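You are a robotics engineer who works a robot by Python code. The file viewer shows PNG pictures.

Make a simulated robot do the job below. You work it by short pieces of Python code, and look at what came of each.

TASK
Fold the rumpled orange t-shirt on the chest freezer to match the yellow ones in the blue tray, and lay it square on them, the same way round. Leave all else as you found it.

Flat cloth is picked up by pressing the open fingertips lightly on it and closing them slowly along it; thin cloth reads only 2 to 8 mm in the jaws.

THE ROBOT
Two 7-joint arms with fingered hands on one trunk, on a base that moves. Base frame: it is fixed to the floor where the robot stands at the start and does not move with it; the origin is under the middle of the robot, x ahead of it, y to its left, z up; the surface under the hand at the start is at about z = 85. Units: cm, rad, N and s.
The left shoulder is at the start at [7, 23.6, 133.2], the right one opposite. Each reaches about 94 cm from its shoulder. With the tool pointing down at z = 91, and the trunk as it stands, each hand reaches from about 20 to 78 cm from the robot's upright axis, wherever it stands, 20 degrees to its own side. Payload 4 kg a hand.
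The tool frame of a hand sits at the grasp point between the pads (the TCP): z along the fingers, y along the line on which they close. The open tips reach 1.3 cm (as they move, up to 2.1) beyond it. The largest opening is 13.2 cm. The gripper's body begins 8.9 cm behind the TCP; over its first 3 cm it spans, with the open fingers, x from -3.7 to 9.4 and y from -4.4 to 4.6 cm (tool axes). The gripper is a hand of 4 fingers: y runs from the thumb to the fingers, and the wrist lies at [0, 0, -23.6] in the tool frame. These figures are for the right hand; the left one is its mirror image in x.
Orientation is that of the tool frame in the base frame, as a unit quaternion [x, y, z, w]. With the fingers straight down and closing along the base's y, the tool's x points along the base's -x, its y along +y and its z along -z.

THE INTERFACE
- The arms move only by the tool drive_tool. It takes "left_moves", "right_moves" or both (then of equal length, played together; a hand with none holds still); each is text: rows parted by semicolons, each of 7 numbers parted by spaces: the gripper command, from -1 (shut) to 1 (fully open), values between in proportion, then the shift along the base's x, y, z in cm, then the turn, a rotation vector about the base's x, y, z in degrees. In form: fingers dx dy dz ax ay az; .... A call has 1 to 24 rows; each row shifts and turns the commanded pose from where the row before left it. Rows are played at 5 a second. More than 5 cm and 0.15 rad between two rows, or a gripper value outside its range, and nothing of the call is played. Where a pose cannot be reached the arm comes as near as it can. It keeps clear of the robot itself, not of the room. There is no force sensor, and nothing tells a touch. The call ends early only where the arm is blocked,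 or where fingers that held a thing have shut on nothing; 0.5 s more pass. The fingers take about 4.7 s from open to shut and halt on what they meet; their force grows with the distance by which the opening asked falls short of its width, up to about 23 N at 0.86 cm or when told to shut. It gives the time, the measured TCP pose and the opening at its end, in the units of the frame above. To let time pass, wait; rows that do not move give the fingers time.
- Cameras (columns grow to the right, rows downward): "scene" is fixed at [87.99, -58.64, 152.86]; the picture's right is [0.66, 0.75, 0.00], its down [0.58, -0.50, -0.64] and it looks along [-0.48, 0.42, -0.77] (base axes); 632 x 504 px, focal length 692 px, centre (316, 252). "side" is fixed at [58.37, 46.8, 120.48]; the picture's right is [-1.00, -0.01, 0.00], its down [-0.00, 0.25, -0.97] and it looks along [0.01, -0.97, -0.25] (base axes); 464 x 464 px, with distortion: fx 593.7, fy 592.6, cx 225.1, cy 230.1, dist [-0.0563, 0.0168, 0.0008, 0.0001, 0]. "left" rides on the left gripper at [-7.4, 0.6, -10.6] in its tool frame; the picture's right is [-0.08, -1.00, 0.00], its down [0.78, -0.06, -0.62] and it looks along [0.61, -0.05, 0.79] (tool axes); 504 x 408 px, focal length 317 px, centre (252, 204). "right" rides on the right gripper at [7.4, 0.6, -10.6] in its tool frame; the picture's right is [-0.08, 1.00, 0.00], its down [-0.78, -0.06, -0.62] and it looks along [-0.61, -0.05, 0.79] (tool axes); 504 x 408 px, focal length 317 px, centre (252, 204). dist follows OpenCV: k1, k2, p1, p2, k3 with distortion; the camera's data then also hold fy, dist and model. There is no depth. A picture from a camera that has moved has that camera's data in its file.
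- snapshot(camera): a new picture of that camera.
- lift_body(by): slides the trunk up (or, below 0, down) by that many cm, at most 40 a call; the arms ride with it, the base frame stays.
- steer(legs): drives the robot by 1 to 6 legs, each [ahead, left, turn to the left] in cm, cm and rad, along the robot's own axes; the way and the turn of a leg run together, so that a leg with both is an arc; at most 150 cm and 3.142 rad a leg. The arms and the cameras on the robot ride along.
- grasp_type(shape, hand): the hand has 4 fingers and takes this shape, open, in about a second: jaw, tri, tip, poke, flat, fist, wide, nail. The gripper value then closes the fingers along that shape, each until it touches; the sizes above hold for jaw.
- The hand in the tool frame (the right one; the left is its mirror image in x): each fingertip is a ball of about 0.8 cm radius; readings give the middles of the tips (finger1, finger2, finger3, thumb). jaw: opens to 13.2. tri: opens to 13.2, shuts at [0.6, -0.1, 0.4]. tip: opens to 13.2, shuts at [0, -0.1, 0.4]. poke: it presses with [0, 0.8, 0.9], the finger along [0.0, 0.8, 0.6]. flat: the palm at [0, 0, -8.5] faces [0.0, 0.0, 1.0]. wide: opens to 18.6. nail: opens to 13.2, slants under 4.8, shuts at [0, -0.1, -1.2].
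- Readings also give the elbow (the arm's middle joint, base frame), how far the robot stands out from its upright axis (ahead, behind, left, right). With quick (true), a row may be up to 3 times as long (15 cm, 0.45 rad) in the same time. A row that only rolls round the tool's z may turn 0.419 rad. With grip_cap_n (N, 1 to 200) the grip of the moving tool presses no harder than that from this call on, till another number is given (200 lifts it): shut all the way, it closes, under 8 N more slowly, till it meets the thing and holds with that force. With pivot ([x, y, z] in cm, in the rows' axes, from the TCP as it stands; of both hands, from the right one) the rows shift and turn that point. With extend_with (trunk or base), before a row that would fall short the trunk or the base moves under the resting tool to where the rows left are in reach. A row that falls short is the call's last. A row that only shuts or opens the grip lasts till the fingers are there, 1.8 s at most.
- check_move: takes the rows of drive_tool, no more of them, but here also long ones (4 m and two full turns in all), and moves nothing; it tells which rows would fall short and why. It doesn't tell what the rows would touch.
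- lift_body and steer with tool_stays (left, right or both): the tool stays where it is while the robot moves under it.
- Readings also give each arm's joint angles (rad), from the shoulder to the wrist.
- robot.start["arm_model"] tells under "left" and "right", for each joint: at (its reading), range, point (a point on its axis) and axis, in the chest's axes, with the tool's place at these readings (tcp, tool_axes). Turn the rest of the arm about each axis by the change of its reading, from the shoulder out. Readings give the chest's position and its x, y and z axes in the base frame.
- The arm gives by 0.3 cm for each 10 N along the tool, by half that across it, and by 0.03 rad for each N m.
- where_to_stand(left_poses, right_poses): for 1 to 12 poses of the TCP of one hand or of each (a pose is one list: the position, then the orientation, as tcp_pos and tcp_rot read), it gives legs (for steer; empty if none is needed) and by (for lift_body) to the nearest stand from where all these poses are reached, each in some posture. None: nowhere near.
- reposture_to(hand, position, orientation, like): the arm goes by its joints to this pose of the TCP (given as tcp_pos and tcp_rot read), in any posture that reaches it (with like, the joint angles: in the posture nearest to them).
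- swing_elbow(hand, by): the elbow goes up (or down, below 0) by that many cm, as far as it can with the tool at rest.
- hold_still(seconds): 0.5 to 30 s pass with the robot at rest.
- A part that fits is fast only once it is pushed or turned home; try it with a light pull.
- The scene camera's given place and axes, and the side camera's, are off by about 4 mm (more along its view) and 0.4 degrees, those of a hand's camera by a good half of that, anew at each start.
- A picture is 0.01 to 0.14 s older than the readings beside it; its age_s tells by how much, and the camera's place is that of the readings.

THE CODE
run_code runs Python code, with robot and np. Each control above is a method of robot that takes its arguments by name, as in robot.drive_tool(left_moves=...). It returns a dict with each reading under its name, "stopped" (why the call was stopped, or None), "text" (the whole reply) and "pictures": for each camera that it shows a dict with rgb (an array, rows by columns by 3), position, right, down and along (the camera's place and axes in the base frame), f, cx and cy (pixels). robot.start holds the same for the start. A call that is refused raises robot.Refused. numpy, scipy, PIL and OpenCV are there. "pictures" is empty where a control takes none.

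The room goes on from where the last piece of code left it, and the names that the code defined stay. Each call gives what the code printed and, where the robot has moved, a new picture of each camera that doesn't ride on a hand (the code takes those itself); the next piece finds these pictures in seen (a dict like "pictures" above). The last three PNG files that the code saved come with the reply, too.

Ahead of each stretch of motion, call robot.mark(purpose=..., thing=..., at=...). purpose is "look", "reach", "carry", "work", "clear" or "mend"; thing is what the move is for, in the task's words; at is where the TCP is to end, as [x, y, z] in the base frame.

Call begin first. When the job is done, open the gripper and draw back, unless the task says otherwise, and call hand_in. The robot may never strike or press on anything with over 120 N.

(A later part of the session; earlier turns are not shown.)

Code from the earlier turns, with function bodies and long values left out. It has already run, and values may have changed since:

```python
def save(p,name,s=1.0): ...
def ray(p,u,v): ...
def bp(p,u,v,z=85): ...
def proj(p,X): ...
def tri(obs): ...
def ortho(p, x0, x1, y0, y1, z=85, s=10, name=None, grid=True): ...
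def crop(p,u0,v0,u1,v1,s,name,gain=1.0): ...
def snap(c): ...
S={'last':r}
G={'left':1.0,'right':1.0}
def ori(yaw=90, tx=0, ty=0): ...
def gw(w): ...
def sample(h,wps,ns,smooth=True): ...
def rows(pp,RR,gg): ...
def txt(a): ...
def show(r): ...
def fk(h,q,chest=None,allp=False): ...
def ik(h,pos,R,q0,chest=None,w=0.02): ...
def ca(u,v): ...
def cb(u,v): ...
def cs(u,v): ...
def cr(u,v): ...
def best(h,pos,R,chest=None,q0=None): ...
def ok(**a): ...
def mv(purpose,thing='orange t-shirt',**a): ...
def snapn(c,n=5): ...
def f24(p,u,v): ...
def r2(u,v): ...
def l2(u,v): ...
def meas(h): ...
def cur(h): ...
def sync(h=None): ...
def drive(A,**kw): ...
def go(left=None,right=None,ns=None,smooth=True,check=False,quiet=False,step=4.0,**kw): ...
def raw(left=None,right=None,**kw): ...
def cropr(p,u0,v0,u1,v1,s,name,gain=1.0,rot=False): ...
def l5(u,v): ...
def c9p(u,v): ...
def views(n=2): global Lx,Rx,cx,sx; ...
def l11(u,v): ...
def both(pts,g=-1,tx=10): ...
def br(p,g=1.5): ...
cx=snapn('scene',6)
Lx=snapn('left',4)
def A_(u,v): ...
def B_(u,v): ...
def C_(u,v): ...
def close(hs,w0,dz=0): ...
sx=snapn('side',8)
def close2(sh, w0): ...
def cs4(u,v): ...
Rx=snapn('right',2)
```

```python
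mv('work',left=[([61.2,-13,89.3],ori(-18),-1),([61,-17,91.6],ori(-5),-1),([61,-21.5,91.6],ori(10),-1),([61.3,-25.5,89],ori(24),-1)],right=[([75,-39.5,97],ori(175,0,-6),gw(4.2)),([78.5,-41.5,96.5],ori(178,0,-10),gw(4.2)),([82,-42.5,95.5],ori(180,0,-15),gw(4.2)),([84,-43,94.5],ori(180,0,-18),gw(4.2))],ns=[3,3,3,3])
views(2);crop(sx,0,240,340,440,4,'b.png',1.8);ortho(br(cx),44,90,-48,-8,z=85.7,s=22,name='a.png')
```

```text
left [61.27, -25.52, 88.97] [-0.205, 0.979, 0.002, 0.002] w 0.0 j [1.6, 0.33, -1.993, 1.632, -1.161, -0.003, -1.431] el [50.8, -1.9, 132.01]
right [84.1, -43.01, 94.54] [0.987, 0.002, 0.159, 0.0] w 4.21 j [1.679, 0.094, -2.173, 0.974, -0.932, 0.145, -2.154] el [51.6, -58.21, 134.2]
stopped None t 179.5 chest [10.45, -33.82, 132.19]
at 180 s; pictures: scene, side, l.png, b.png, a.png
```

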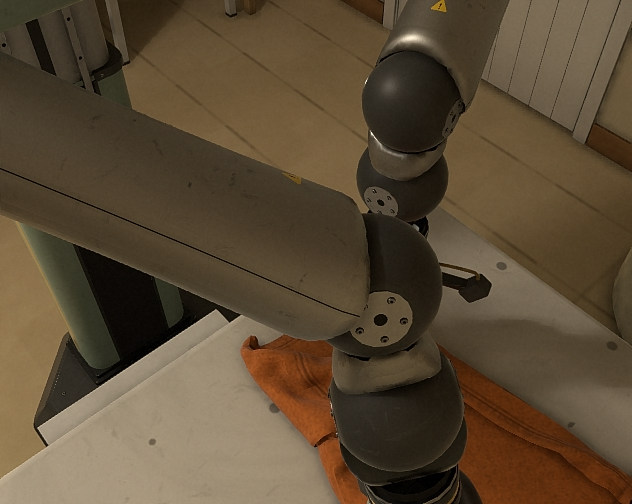

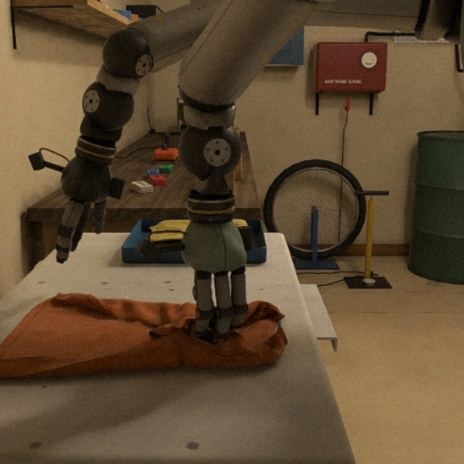

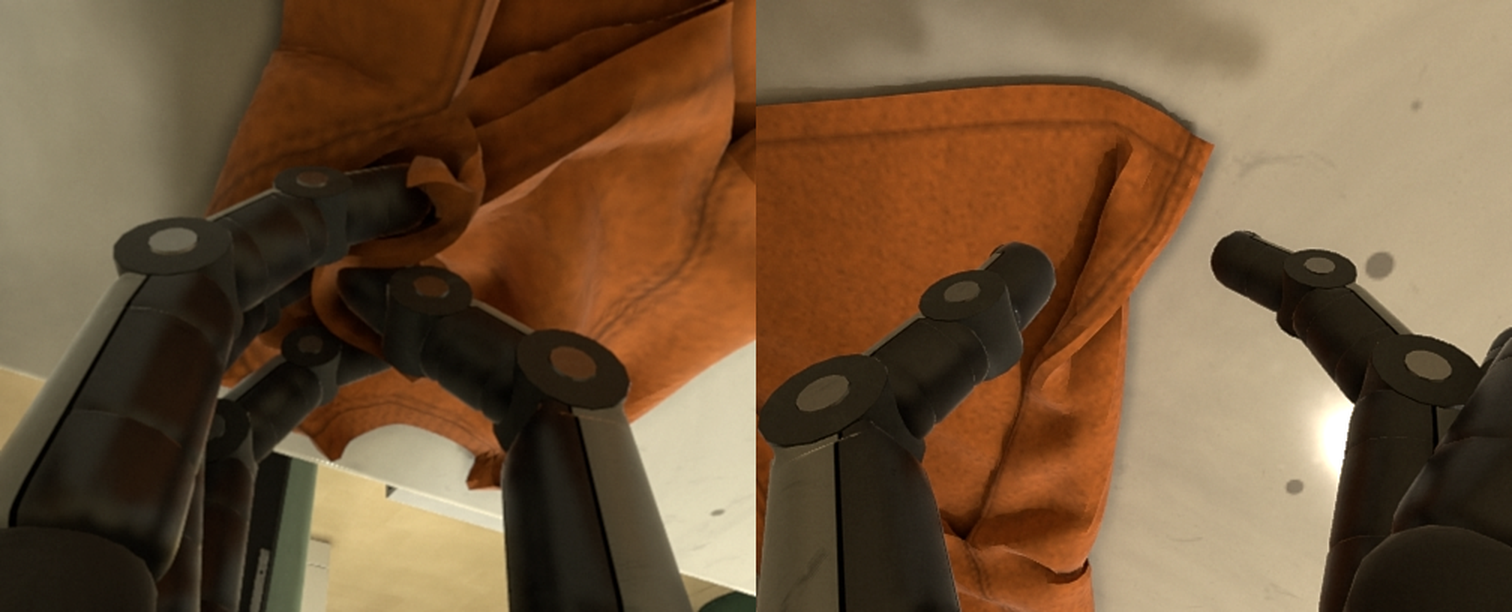

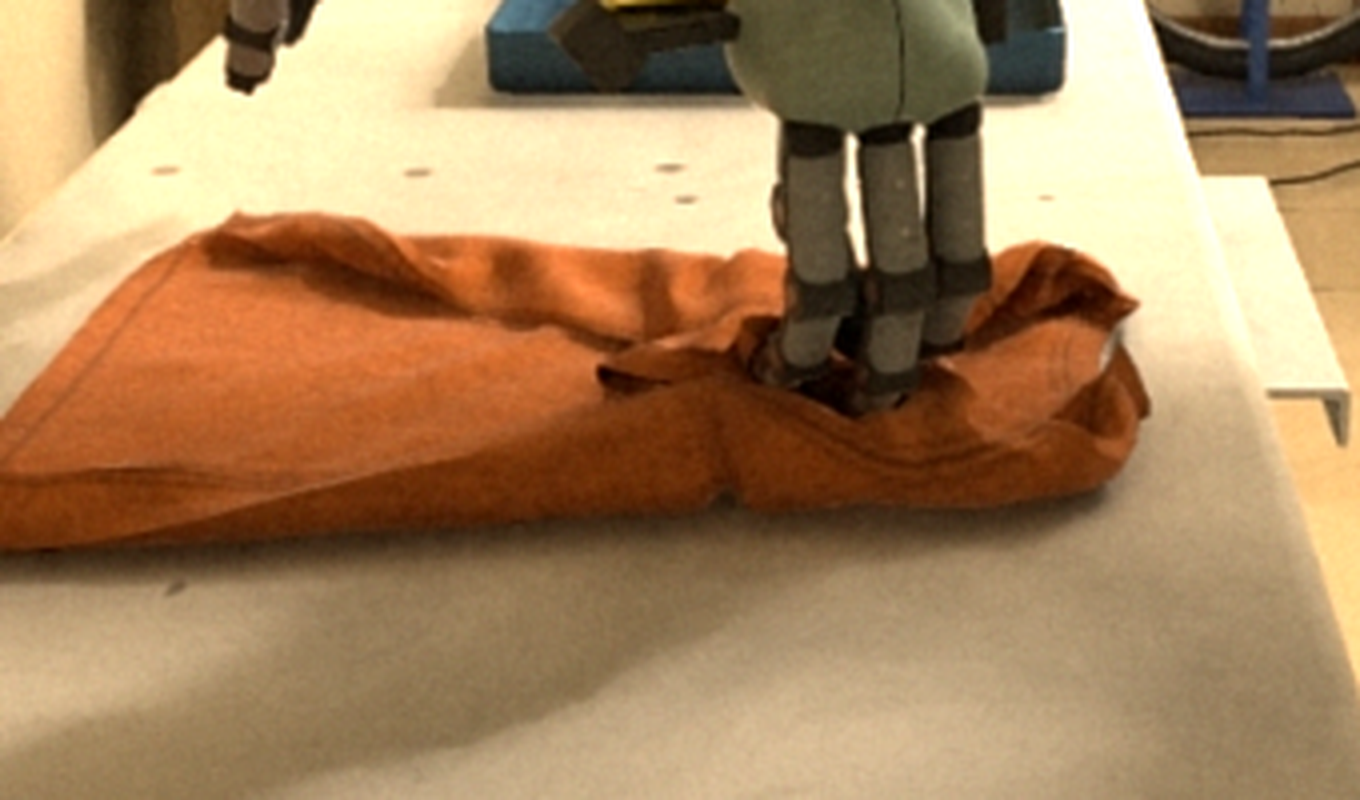

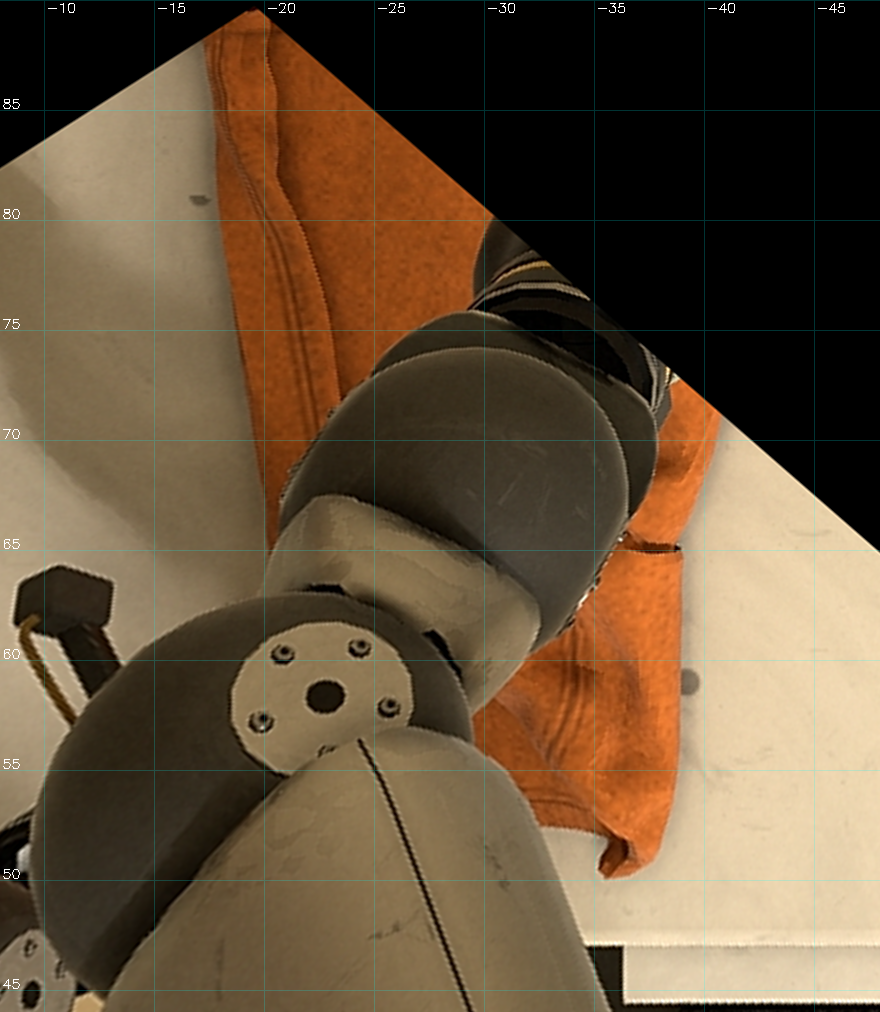

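```python
for u,v in [(100,550),(400,528),(680,510),(850,507),(1000,503),(1100,488)]: print(bp(sx,u/4,240+v/4,85.4))
for u,v in [(283,0),(280,45),(235,140),(210,212),(333,462),(470,490)]: print(bp(Lx,u/1.5,v/1.5,86.2))
ortho(br(Rx,1.4),64,94,-52,-26,z=85.8,s=30,name='a.png')
print('R corner',tri([(Rx,(1213-756)/1.5,146/1.5),(sx,236/4,240+212/4)]))
```

```text
[ 83.67 -18.08  85.4 ]
[ 74.79 -19.74  85.4 ]
[ 66.22 -21.11  85.4 ]
[ 60.88 -21.4   85.4 ]
[ 56.13 -21.74  85.4 ]
[ 52.9  -22.81  85.4 ]
[ 65.64 -20.55  86.2 ]
[ 64.71 -20.83  86.2 ]
[ 61.89 -20.56  86.2 ]
[ 59.37 -20.56  86.2 ]
[ 49.24 -29.4   86.2 ]
[ 50.35 -36.54  86.2 ]
R corner (array([ 87.27, -46.15,  86.03]), [0.16, 0.16])
at 180 s; pictures: a.png
```

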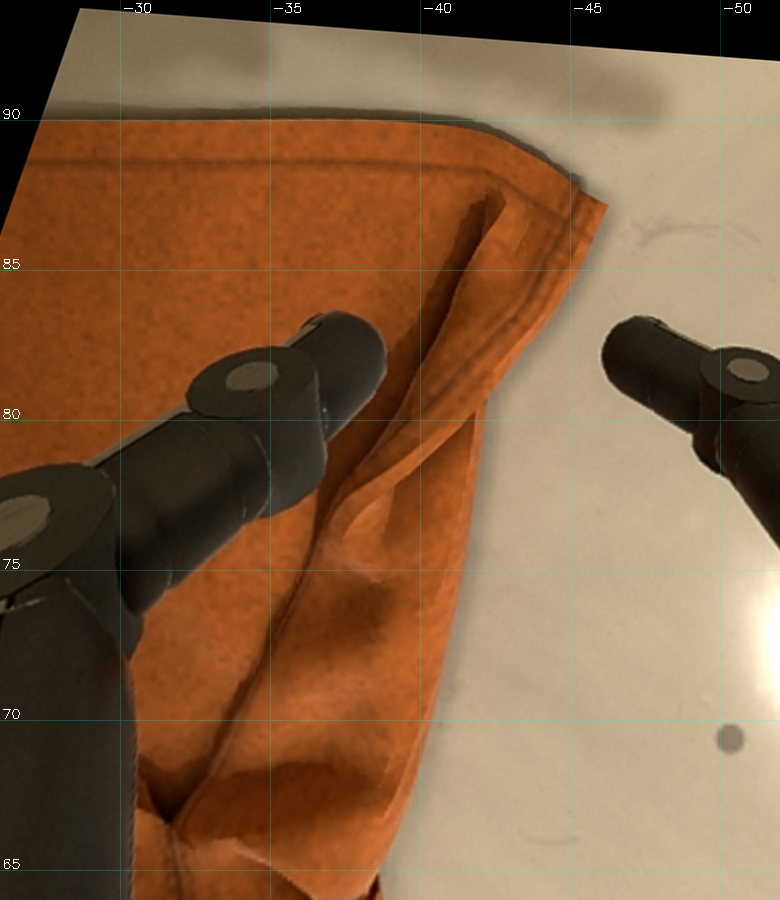

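```python
robot.mark(purpose="clear",thing="orange t-shirt",at=[62,-25,95])
r=raw(left=[[gw(3.5),0.1,-0.3,0.2,0,0,0],[gw(3.5),0,0,0,0,0,0]])
mv('clear',left=[([61.5,-25.5,92.5],ori(22),gw(5)),([62.5,-25.5,95.5],ori(12),gw(6))],ns=[3,2])
views(2);save(br(Lx,1.6),'r.png',2.4);crop(sx,130,270,310,390,6,'b.png',1.9)
```

```text
left [61.43, -25.81, 89.13] [-0.203, 0.979, 0.002, 0.001] w 3.31 j [1.602, 0.323, -1.99, 1.625, -1.164, 0.002, -1.431] el [50.81, -2.11, 131.99]
right [84.15, -43.02, 94.51] [0.987, 0.002, 0.159, 0.0] w 4.21 j [1.679, 0.093, -2.173, 0.972, -0.932, 0.147, -2.154] el [51.69, -58.22, 134.22]
stopped None t 180.8 chest [10.48, -33.84, 132.19]
left [62.51, -25.5, 95.46] [-0.102, 0.995, 0.001, 0.002] w 5.96 j [1.744, 0.34, -1.979, 1.676, -1.206, 0.119, -1.611] el [50.39, -1.49, 136.7]
right [84.13, -43.04, 94.51] [0.987, 0.002, 0.159, 0.001] w 4.21 j [1.681, 0.094, -2.171, 0.972, -0.934, 0.147, -2.154] el [51.6, -58.2, 134.19]
stopped None t 182.3 chest [10.48, -33.88, 132.07]
at 182 s; pictures: scene, side, l.png, r.png, b.png
```

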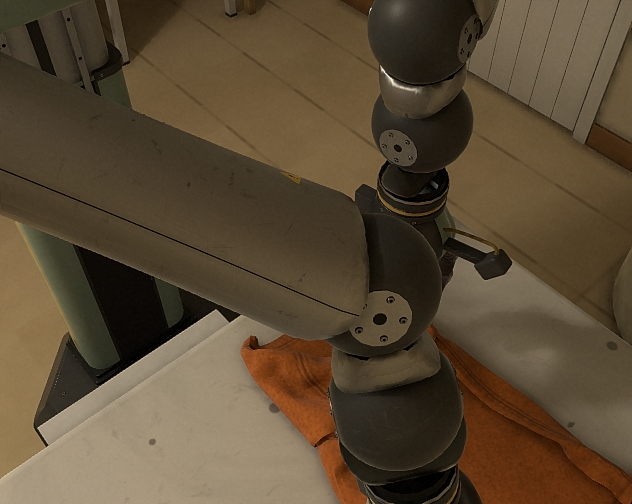

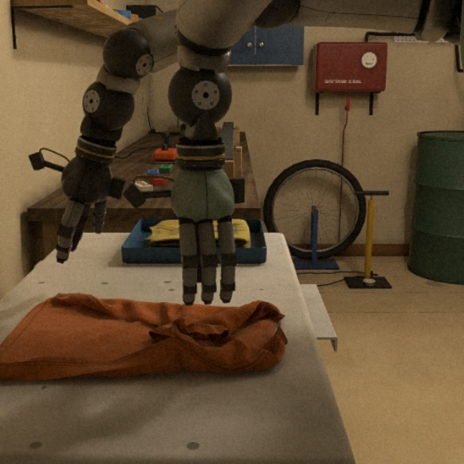

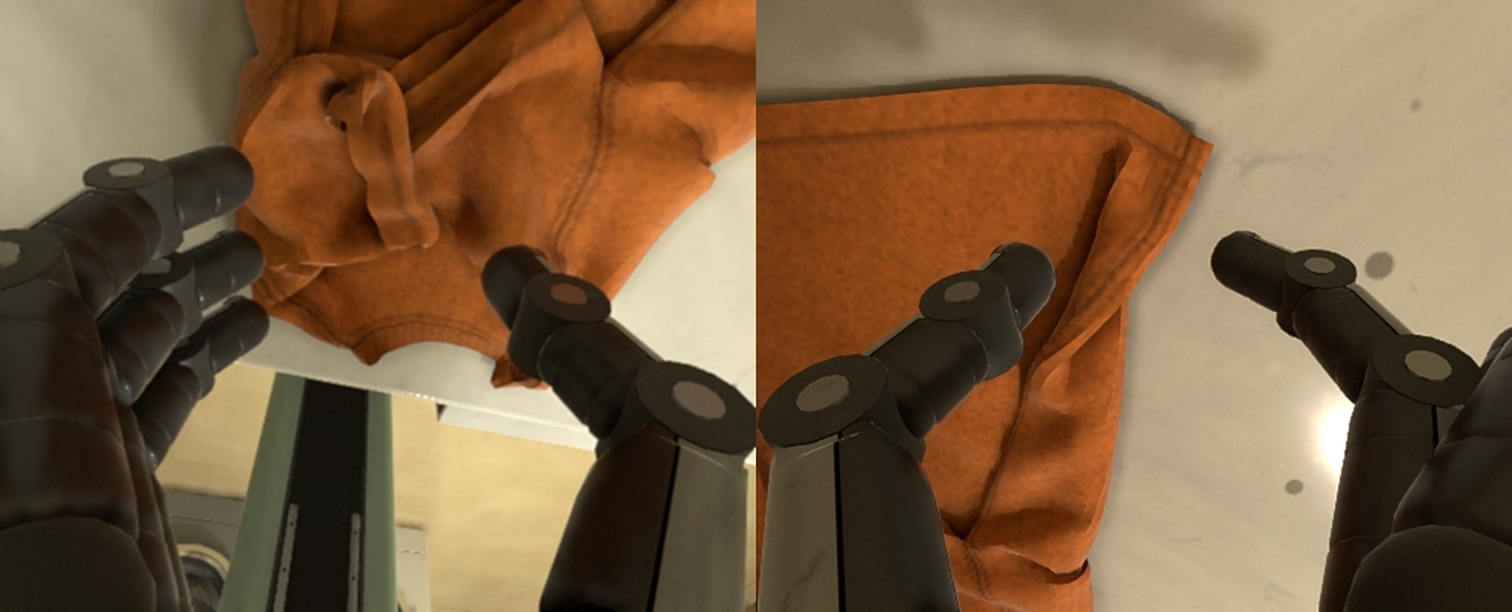

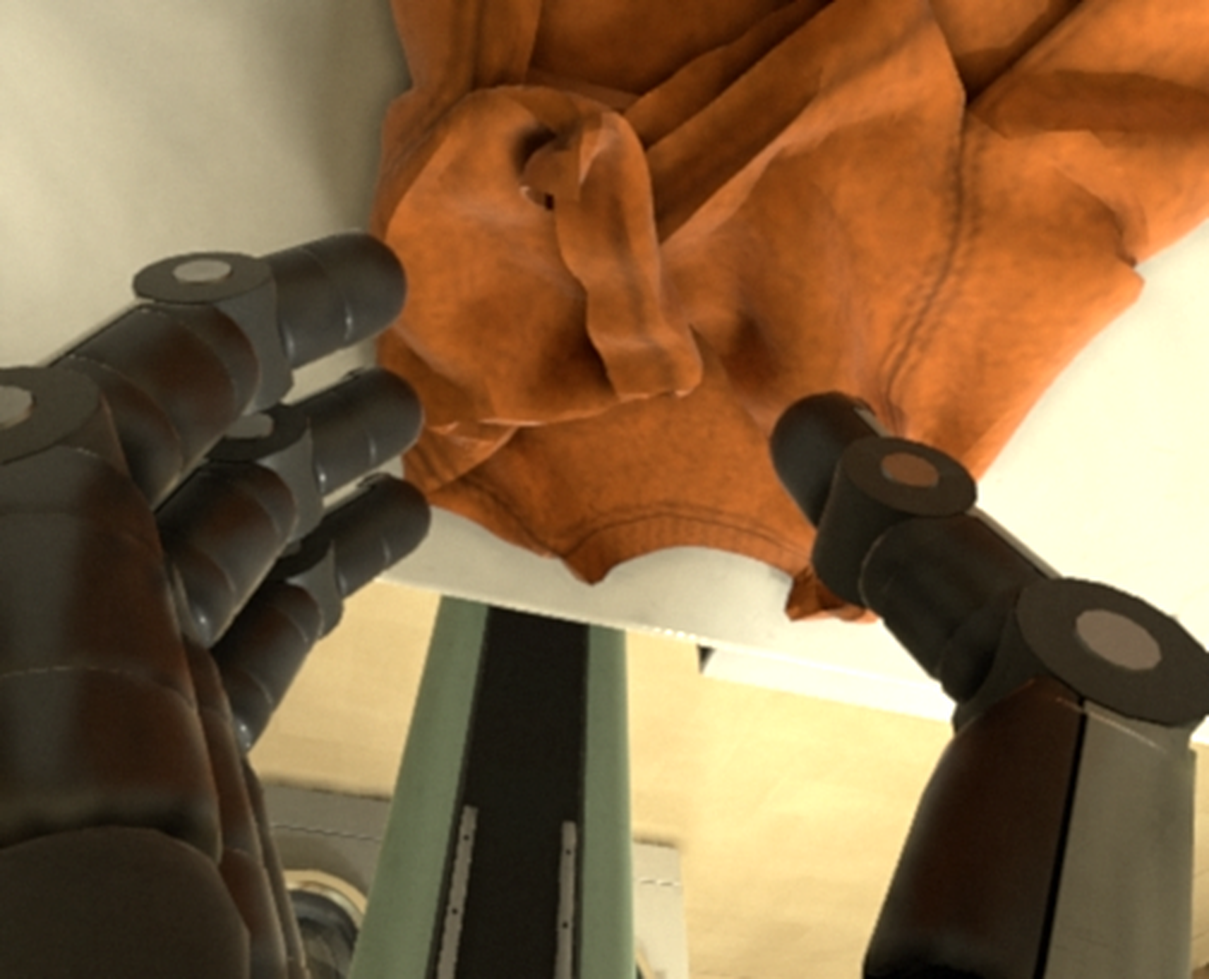

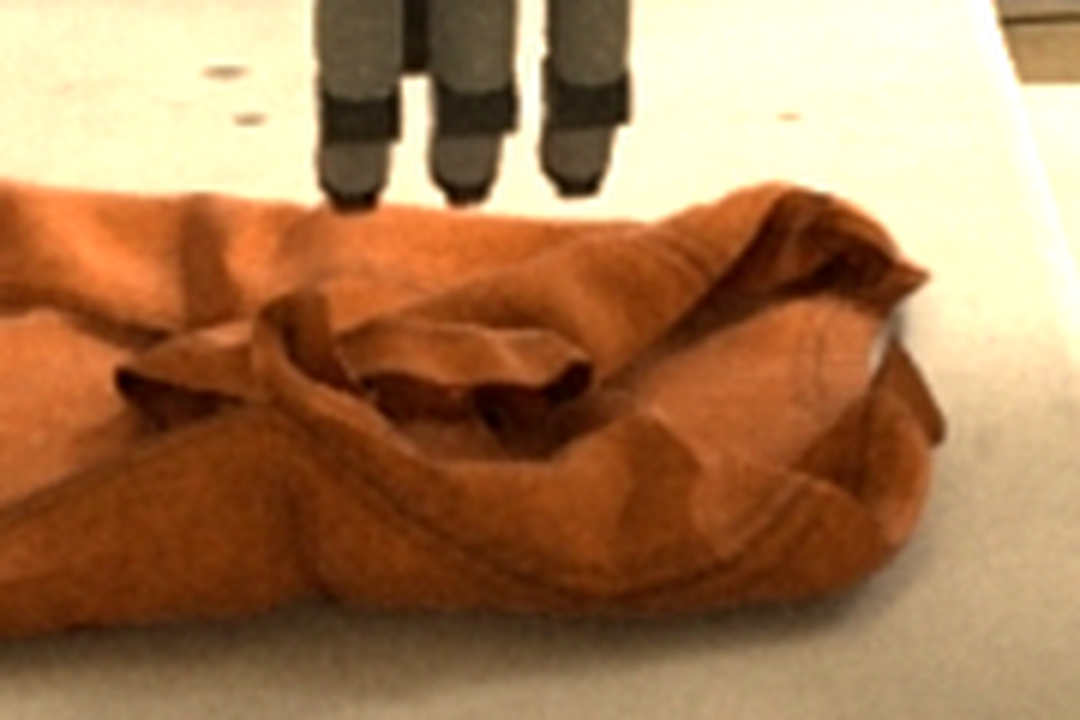

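```python
def s6(u,v): return (sx,130+u/6-.5,270+v/6-.5)
print(tri([f24(Lx,620,395),s6(552,392)]),tri([f24(Lx,695,380),s6(585,355)]),tri([f24(Lx,550,205),s6(360,385)]),tri([f24(Lx,600,115),s6(310,295)]))
for u,v in [(100,630),(330,602),(600,612),(820,595)]: print(bp(*s6(u,v),85.4))
ortho(br(Lx,1.6),46,72,-42,-14,z=87,s=32,name='a.png')
```

```text
(array([ 59.54, -26.71,  87.61]), [0.36, 0.36]) (array([ 59.46, -28.99,  87.06]), [0.4, 0.4]) (array([ 63.97, -23.73,  88.84]), [0.09, 0.09]) (array([ 65.71, -24.34,  90.48]), [0.74, 0.74])
[ 68.96 -19.22  85.4 ]
[ 64.34 -20.52  85.4 ]
[ 58.72 -20.17  85.4 ]
[ 54.13 -20.97  85.4 ]
at 182 s; pictures: a.png
```

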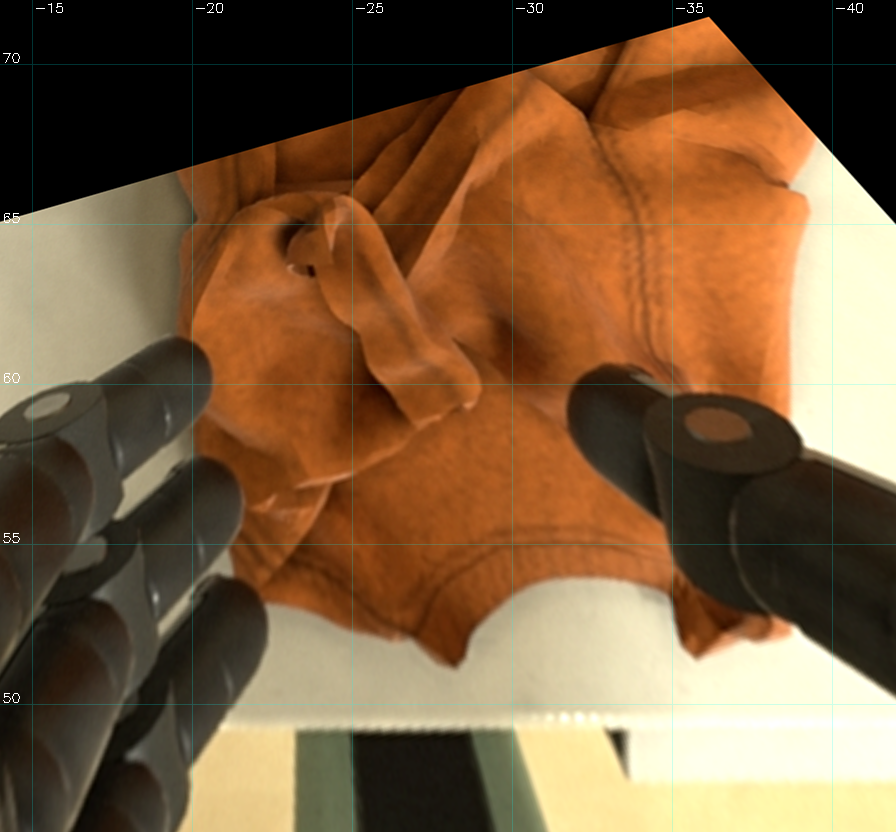

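```python
RSW=ori(28,-13,-7)
mv('work',left=[([62.2,-26.2,91.5],RSW,gw(6)),([62.4,-26.7,88.9],RSW,gw(6)),([64.6,-33.2,88.7],RSW,gw(6))],ns=[3,2,6])
views(2);save(br(Lx,1.6),'r.png',2);crop(sx,130,270,310,390,6,'b.png',1.9)
```

```text
left [64.6, -33.19, 88.67] [-0.237, 0.963, -0.123, 0.034] w 5.98 j [1.524, 0.333, -1.918, 1.599, -0.956, -0.108, -1.415] el [50.58, -1.8, 129.39]
right [84.13, -43.0, 94.52] [0.987, 0.002, 0.159, 0.0] w 4.21 j [1.681, 0.094, -2.171, 0.974, -0.934, 0.147, -2.154] el [51.6, -58.2, 134.19]
stopped None t 185.0 chest [10.49, -33.83, 132.07]
at 185 s; pictures: scene, side, l.png, r.png, b.png
```

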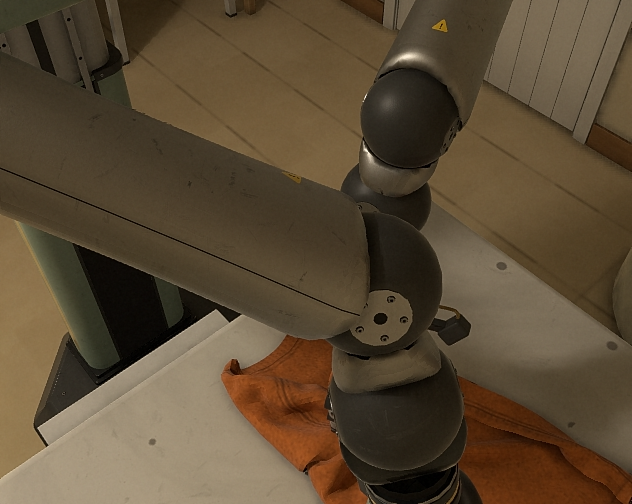

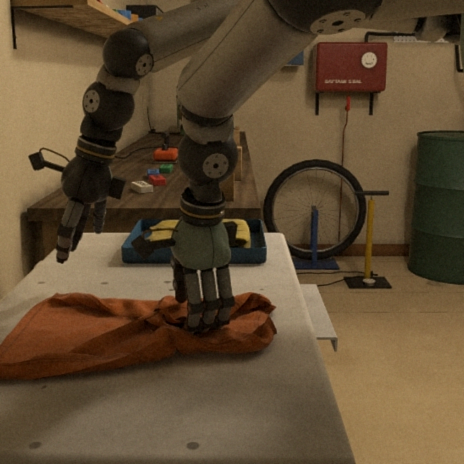

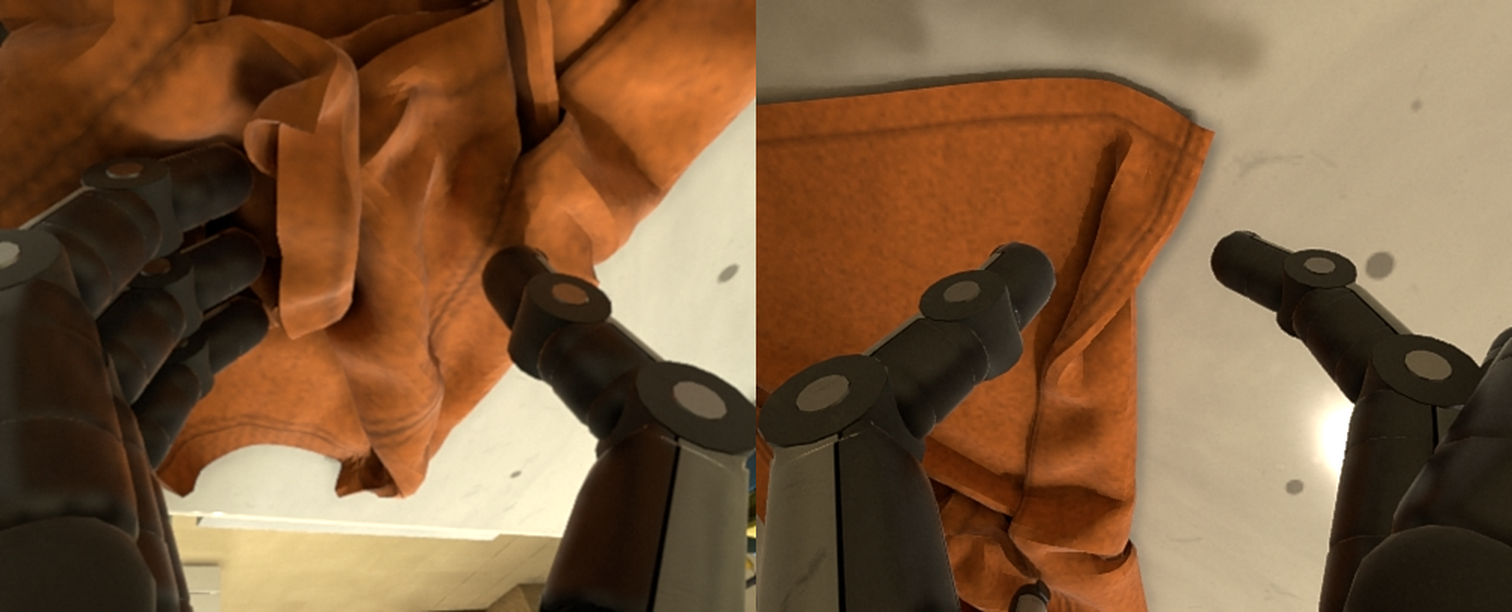

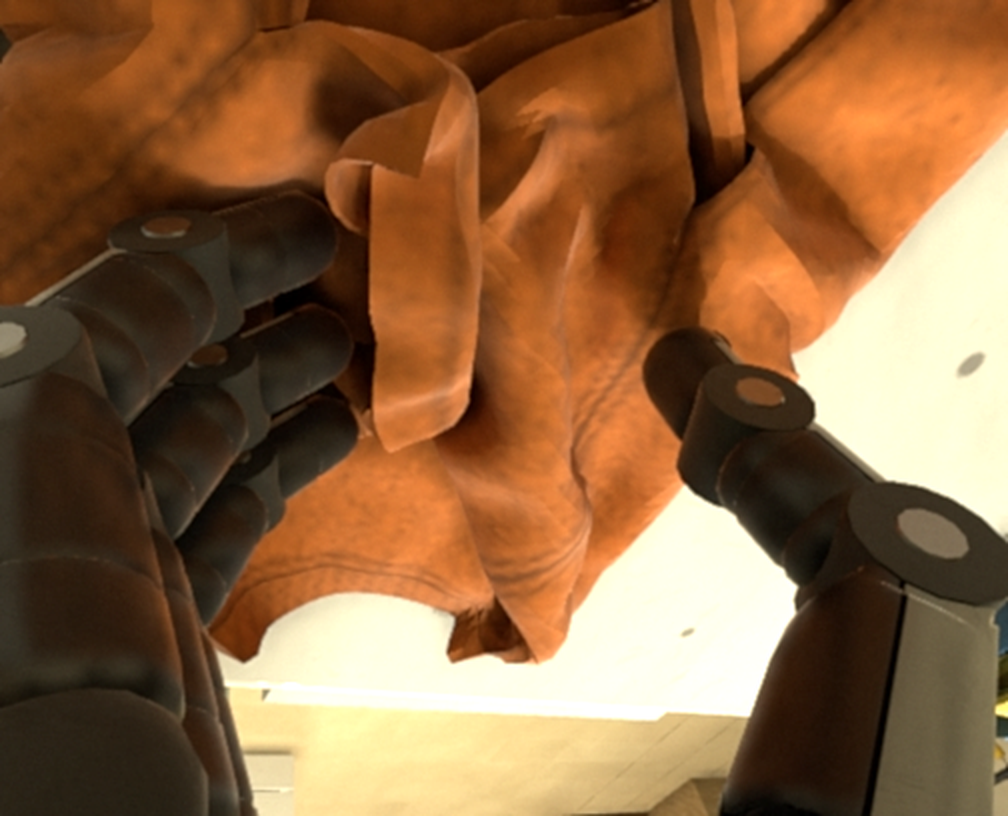

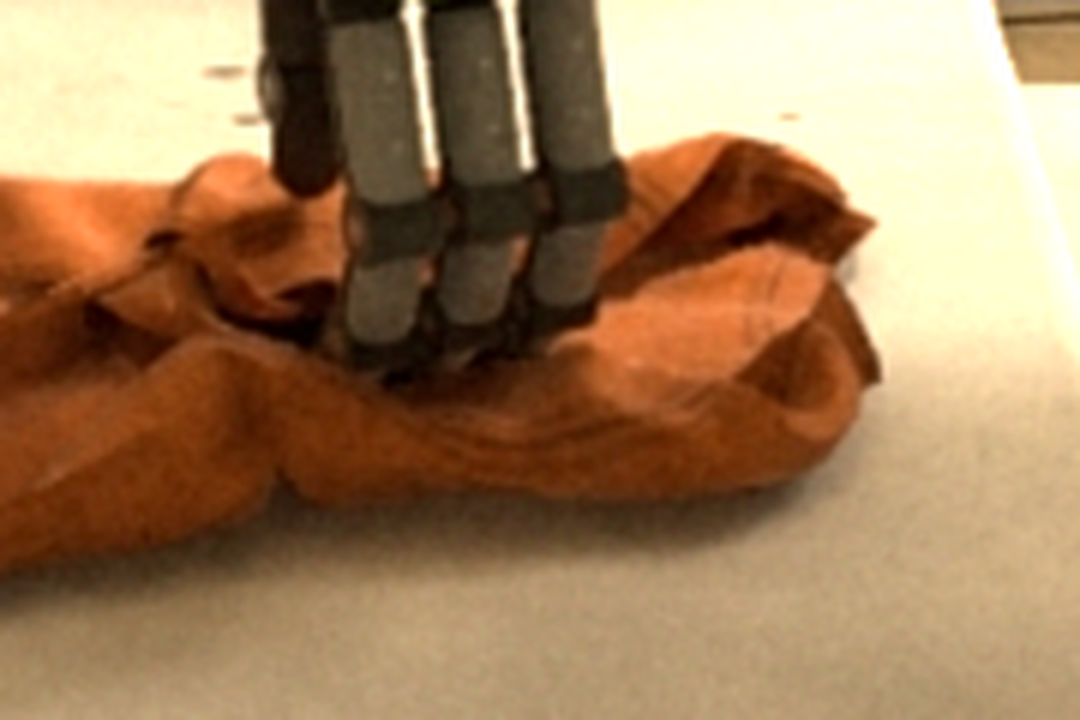

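```python
mv('mend',left=[([62.4,-27.4,88.7],RSW,gw(6))],ns=[6])
views(2);save(br(Lx,1.6),'r.png',2);crop(sx,0,240,340,440,4,'b.png',1.8);ortho(br(cx),44,90,-48,-8,z=85.7,s=22,name='a.png')
```

```text
left [62.37, -27.32, 88.65] [-0.237, 0.963, -0.124, 0.034] w 5.98 j [1.546, 0.504, -1.96, 1.765, -0.923, -0.145, -1.443] el [48.7, 3.91, 130.21]
right [84.14, -42.98, 94.51] [0.987, 0.002, 0.158, 0.001] w 4.21 j [1.679, 0.093, -2.173, 0.972, -0.932, 0.147, -2.154] el [51.6, -58.2, 134.19]
stopped None t 186.6 chest [10.47, -33.78, 132.15]
at 187 s; pictures: scene, side, r.png, b.png, a.png
```

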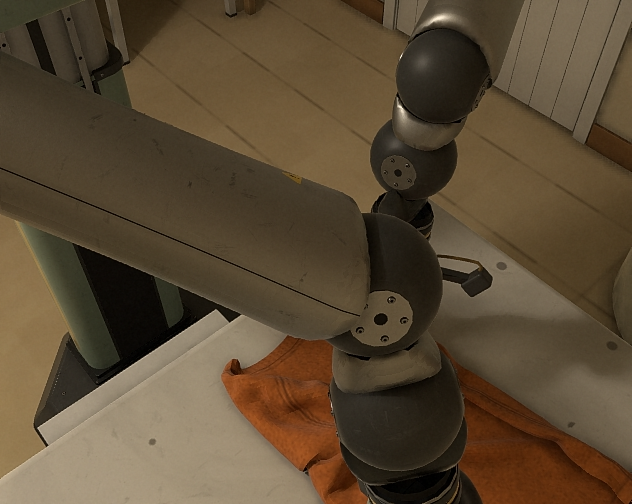

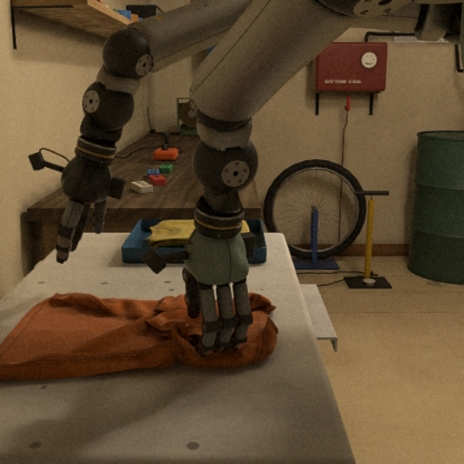

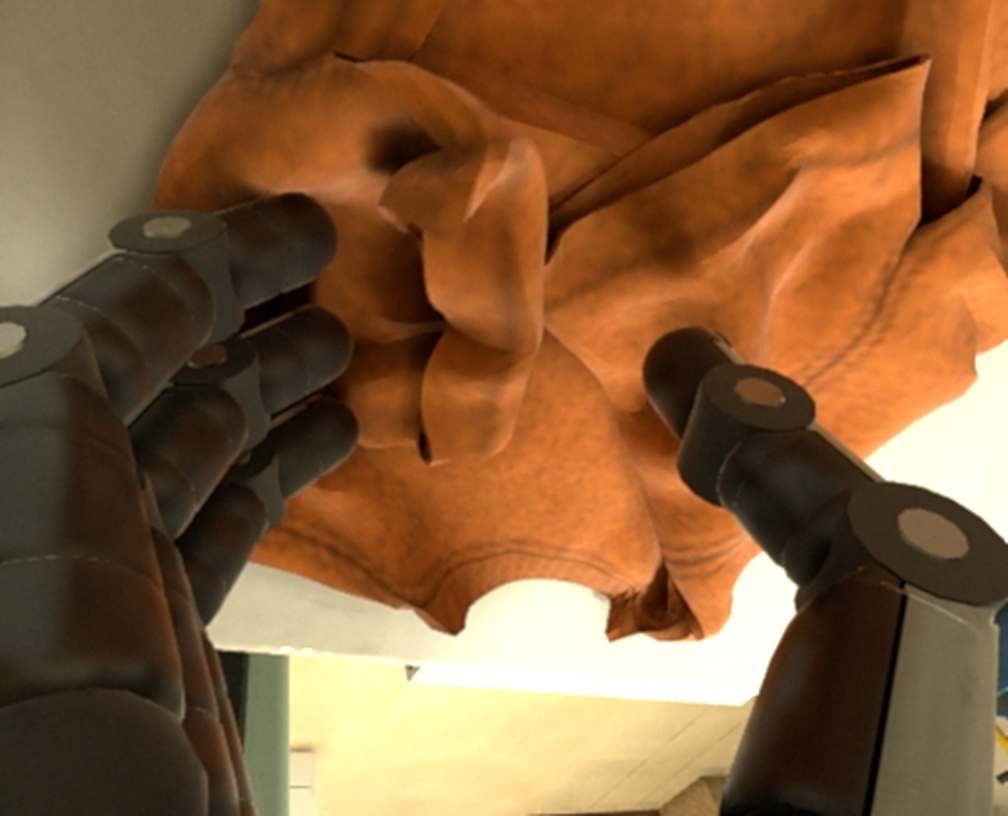

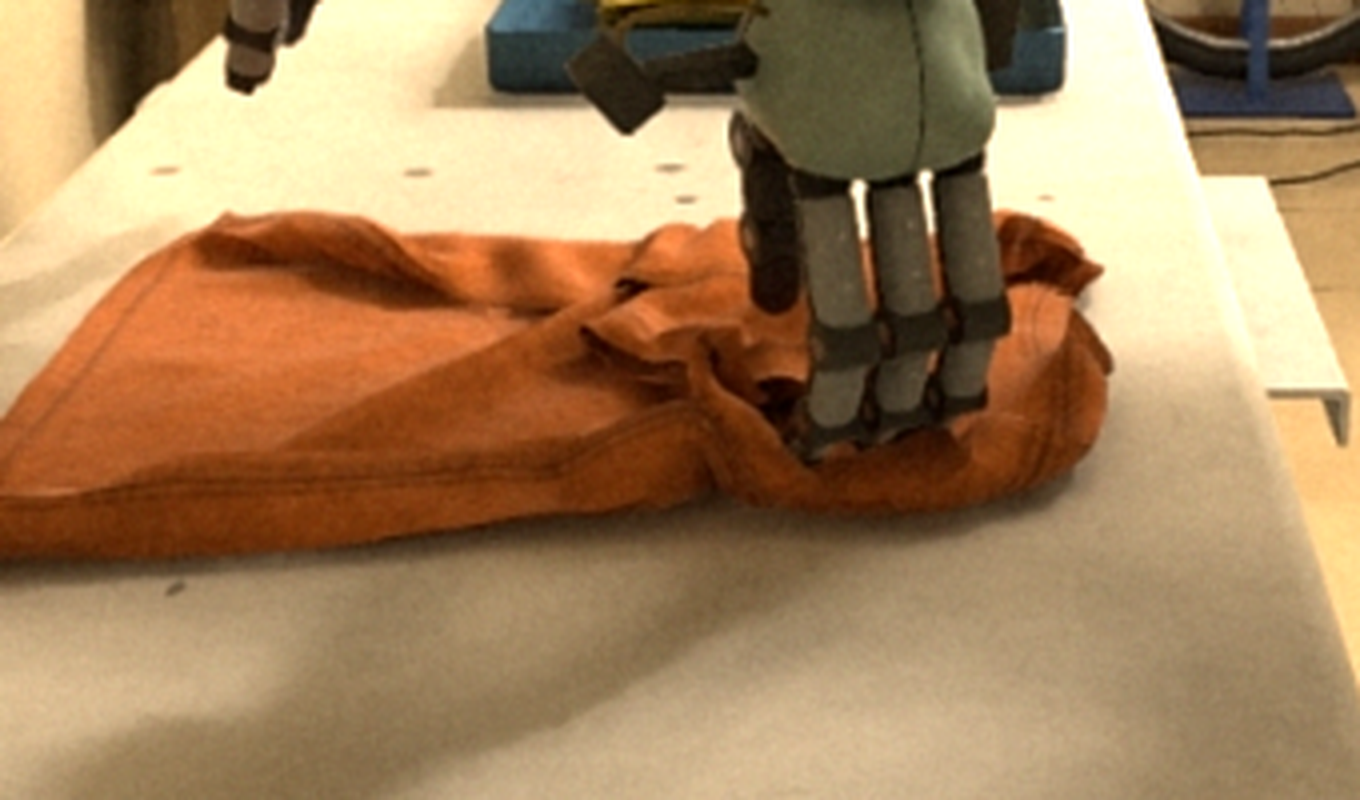

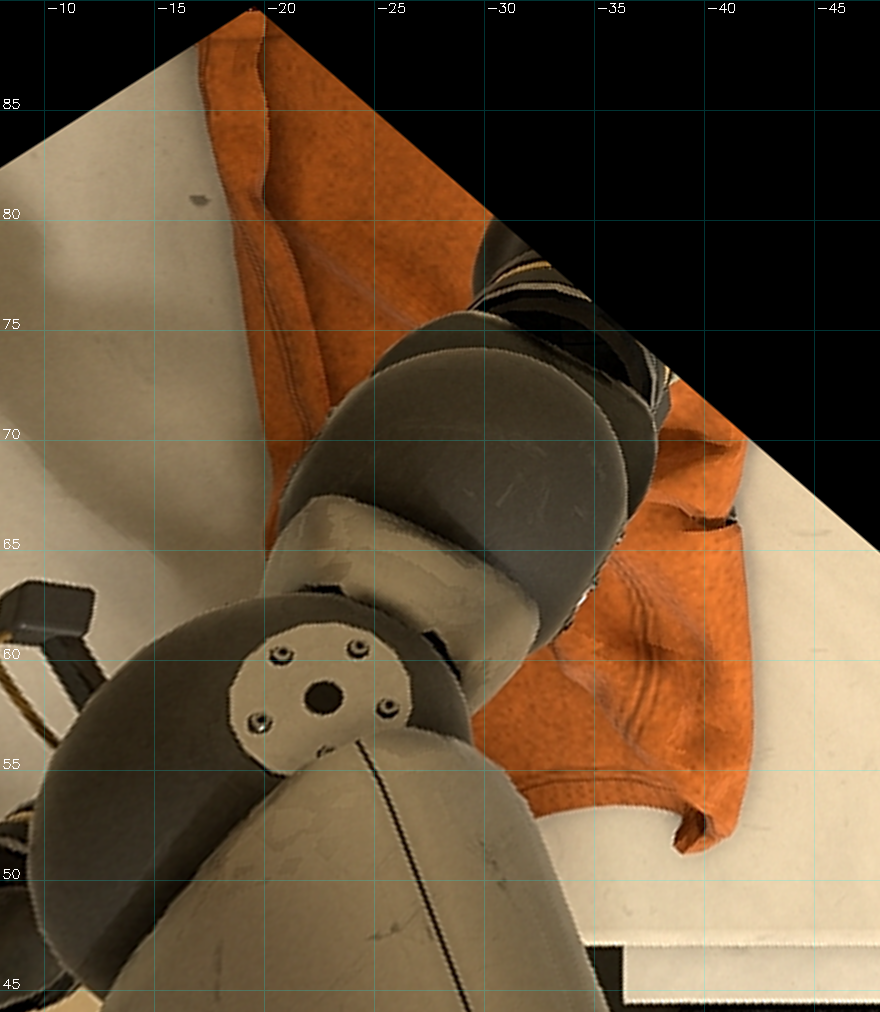

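```python
mv('mend',left=[([62.5,-27.4,92],ori(24,-9,-5),gw(7)),([63.5,-27,97],ori(10),gw(9))],ns=[2,4])
r=robot.grasp_type(shape='tip',hand='left');S['last']=r;G['left']=1.0
views(3);save(br(Lx,1.6),'r.png',2.4);crop(sx,130,270,310,390,6,'b.png',1.9);ortho(br(Lx,1.6),46,76,-46,-14,z=86.5,s=30,name='a.png')
```

```text
left [63.56, -27.01, 96.97] [-0.083, 0.997, 0.003, -0.001] w 8.85 j [1.758, 0.297, -1.958, 1.616, -1.234, 0.159, -1.662] el [50.6, -3.0, 137.31]
right [84.17, -43.03, 94.49] [0.987, 0.002, 0.158, 0.001] w 4.21 j [1.679, 0.094, -2.173, 0.972, -0.932, 0.147, -2.154] el [51.6, -58.2, 134.19]
stopped None t 188.4 chest [10.53, -33.89, 132.14]
at 189 s; pictures: scene, side, r.png, b.png, a.png
```

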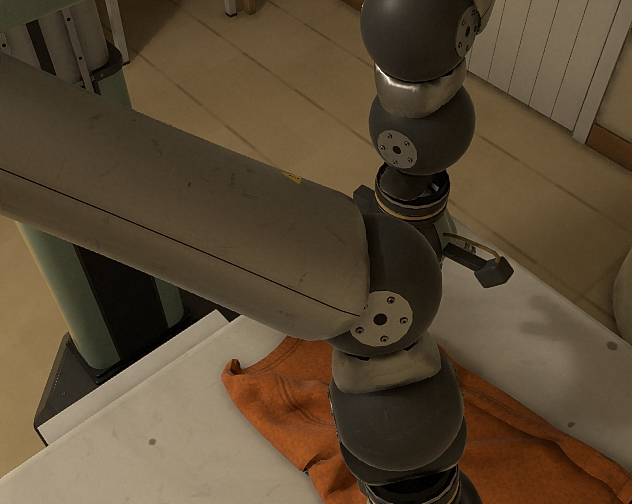

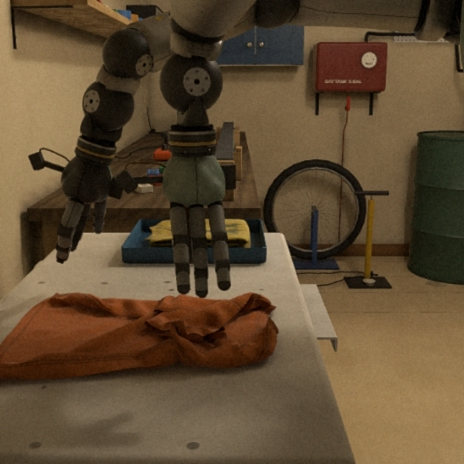

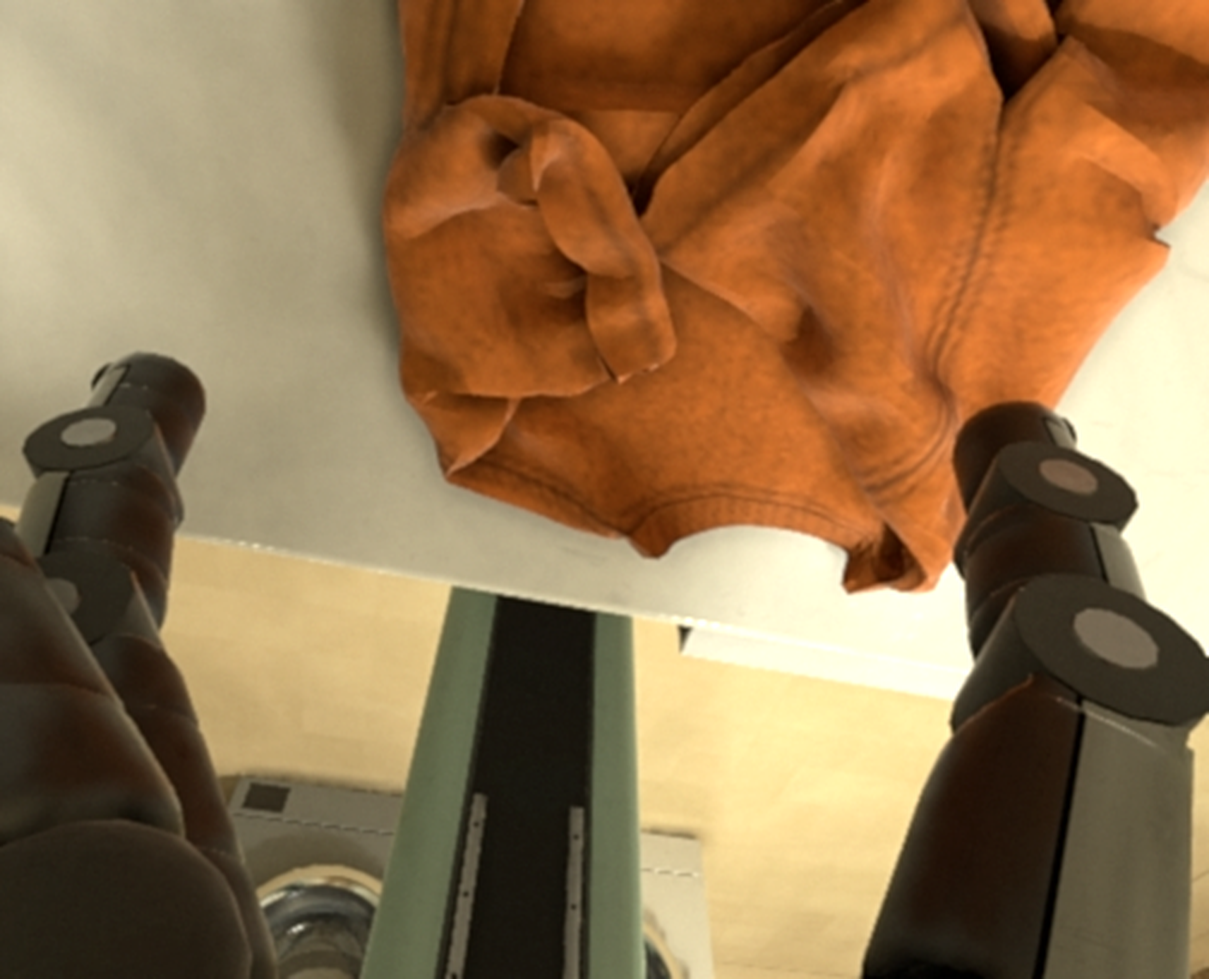

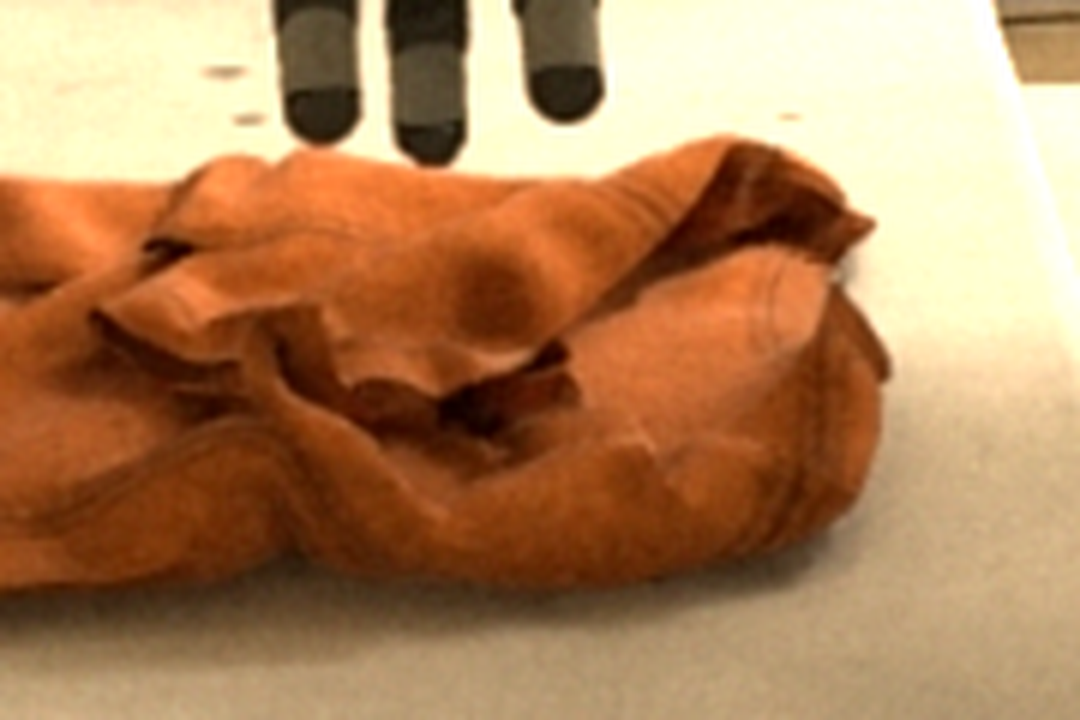

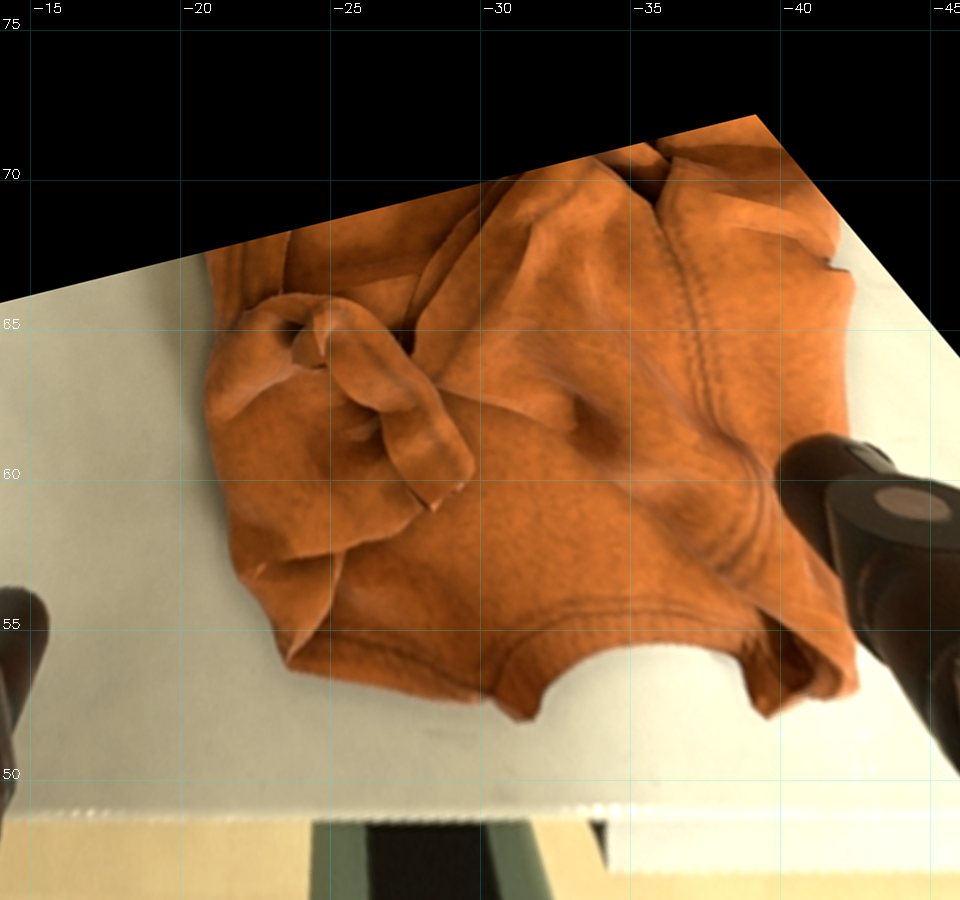

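```python
print('lip corner',tri([f24(Lx,618,380),s6(578,378)]),'bend',tri([f24(Lx,672,352),s6(565,348)]),'lipmid',tri([f24(Lx,588,275),s6(440,400)]))
print('R cuff lower',tri([f24(Lx,845,2),s6(92,315)]))
mv('mend',left=[([60.5,-27.7,92.5],ori(25),gw(3.8))],right=[([74,-47,97],ori(168,0,-5),gw(4.0))],ns=[13])
L14=Lx
views(3);save(br(Lx,1.6),'r.png',2.4)
```

```text
lip corner (array([ 59.31, -28.28,  87.01]), [0.04, 0.04]) bend (array([ 60.04, -29.8 ,  86.82]), [0.51, 0.51]) lipmid (array([ 62.4 , -26.61,  87.19]), [0.07, 0.07])
R cuff lower (array([ 70.42, -30.61,  87.56]), [0.27, 0.27])
left [60.54, -27.66, 92.41] [-0.215, 0.977, 0.001, -0.001] w 3.87 j [1.649, 0.305, -1.946, 1.674, -1.213, 0.037, -1.346] el [50.92, -2.81, 133.79]
right [74.02, -47.04, 96.98] [0.994, -0.103, 0.043, -0.002] w 4.05 j [1.772, 0.291, -2.08, 1.306, -1.138, 0.22, -1.901] el [50.49, -64.9, 137.61]
stopped None t 193.2 chest [10.47, -33.86, 132.26]
at 193 s; pictures: scene, side, l.png, r.png
```

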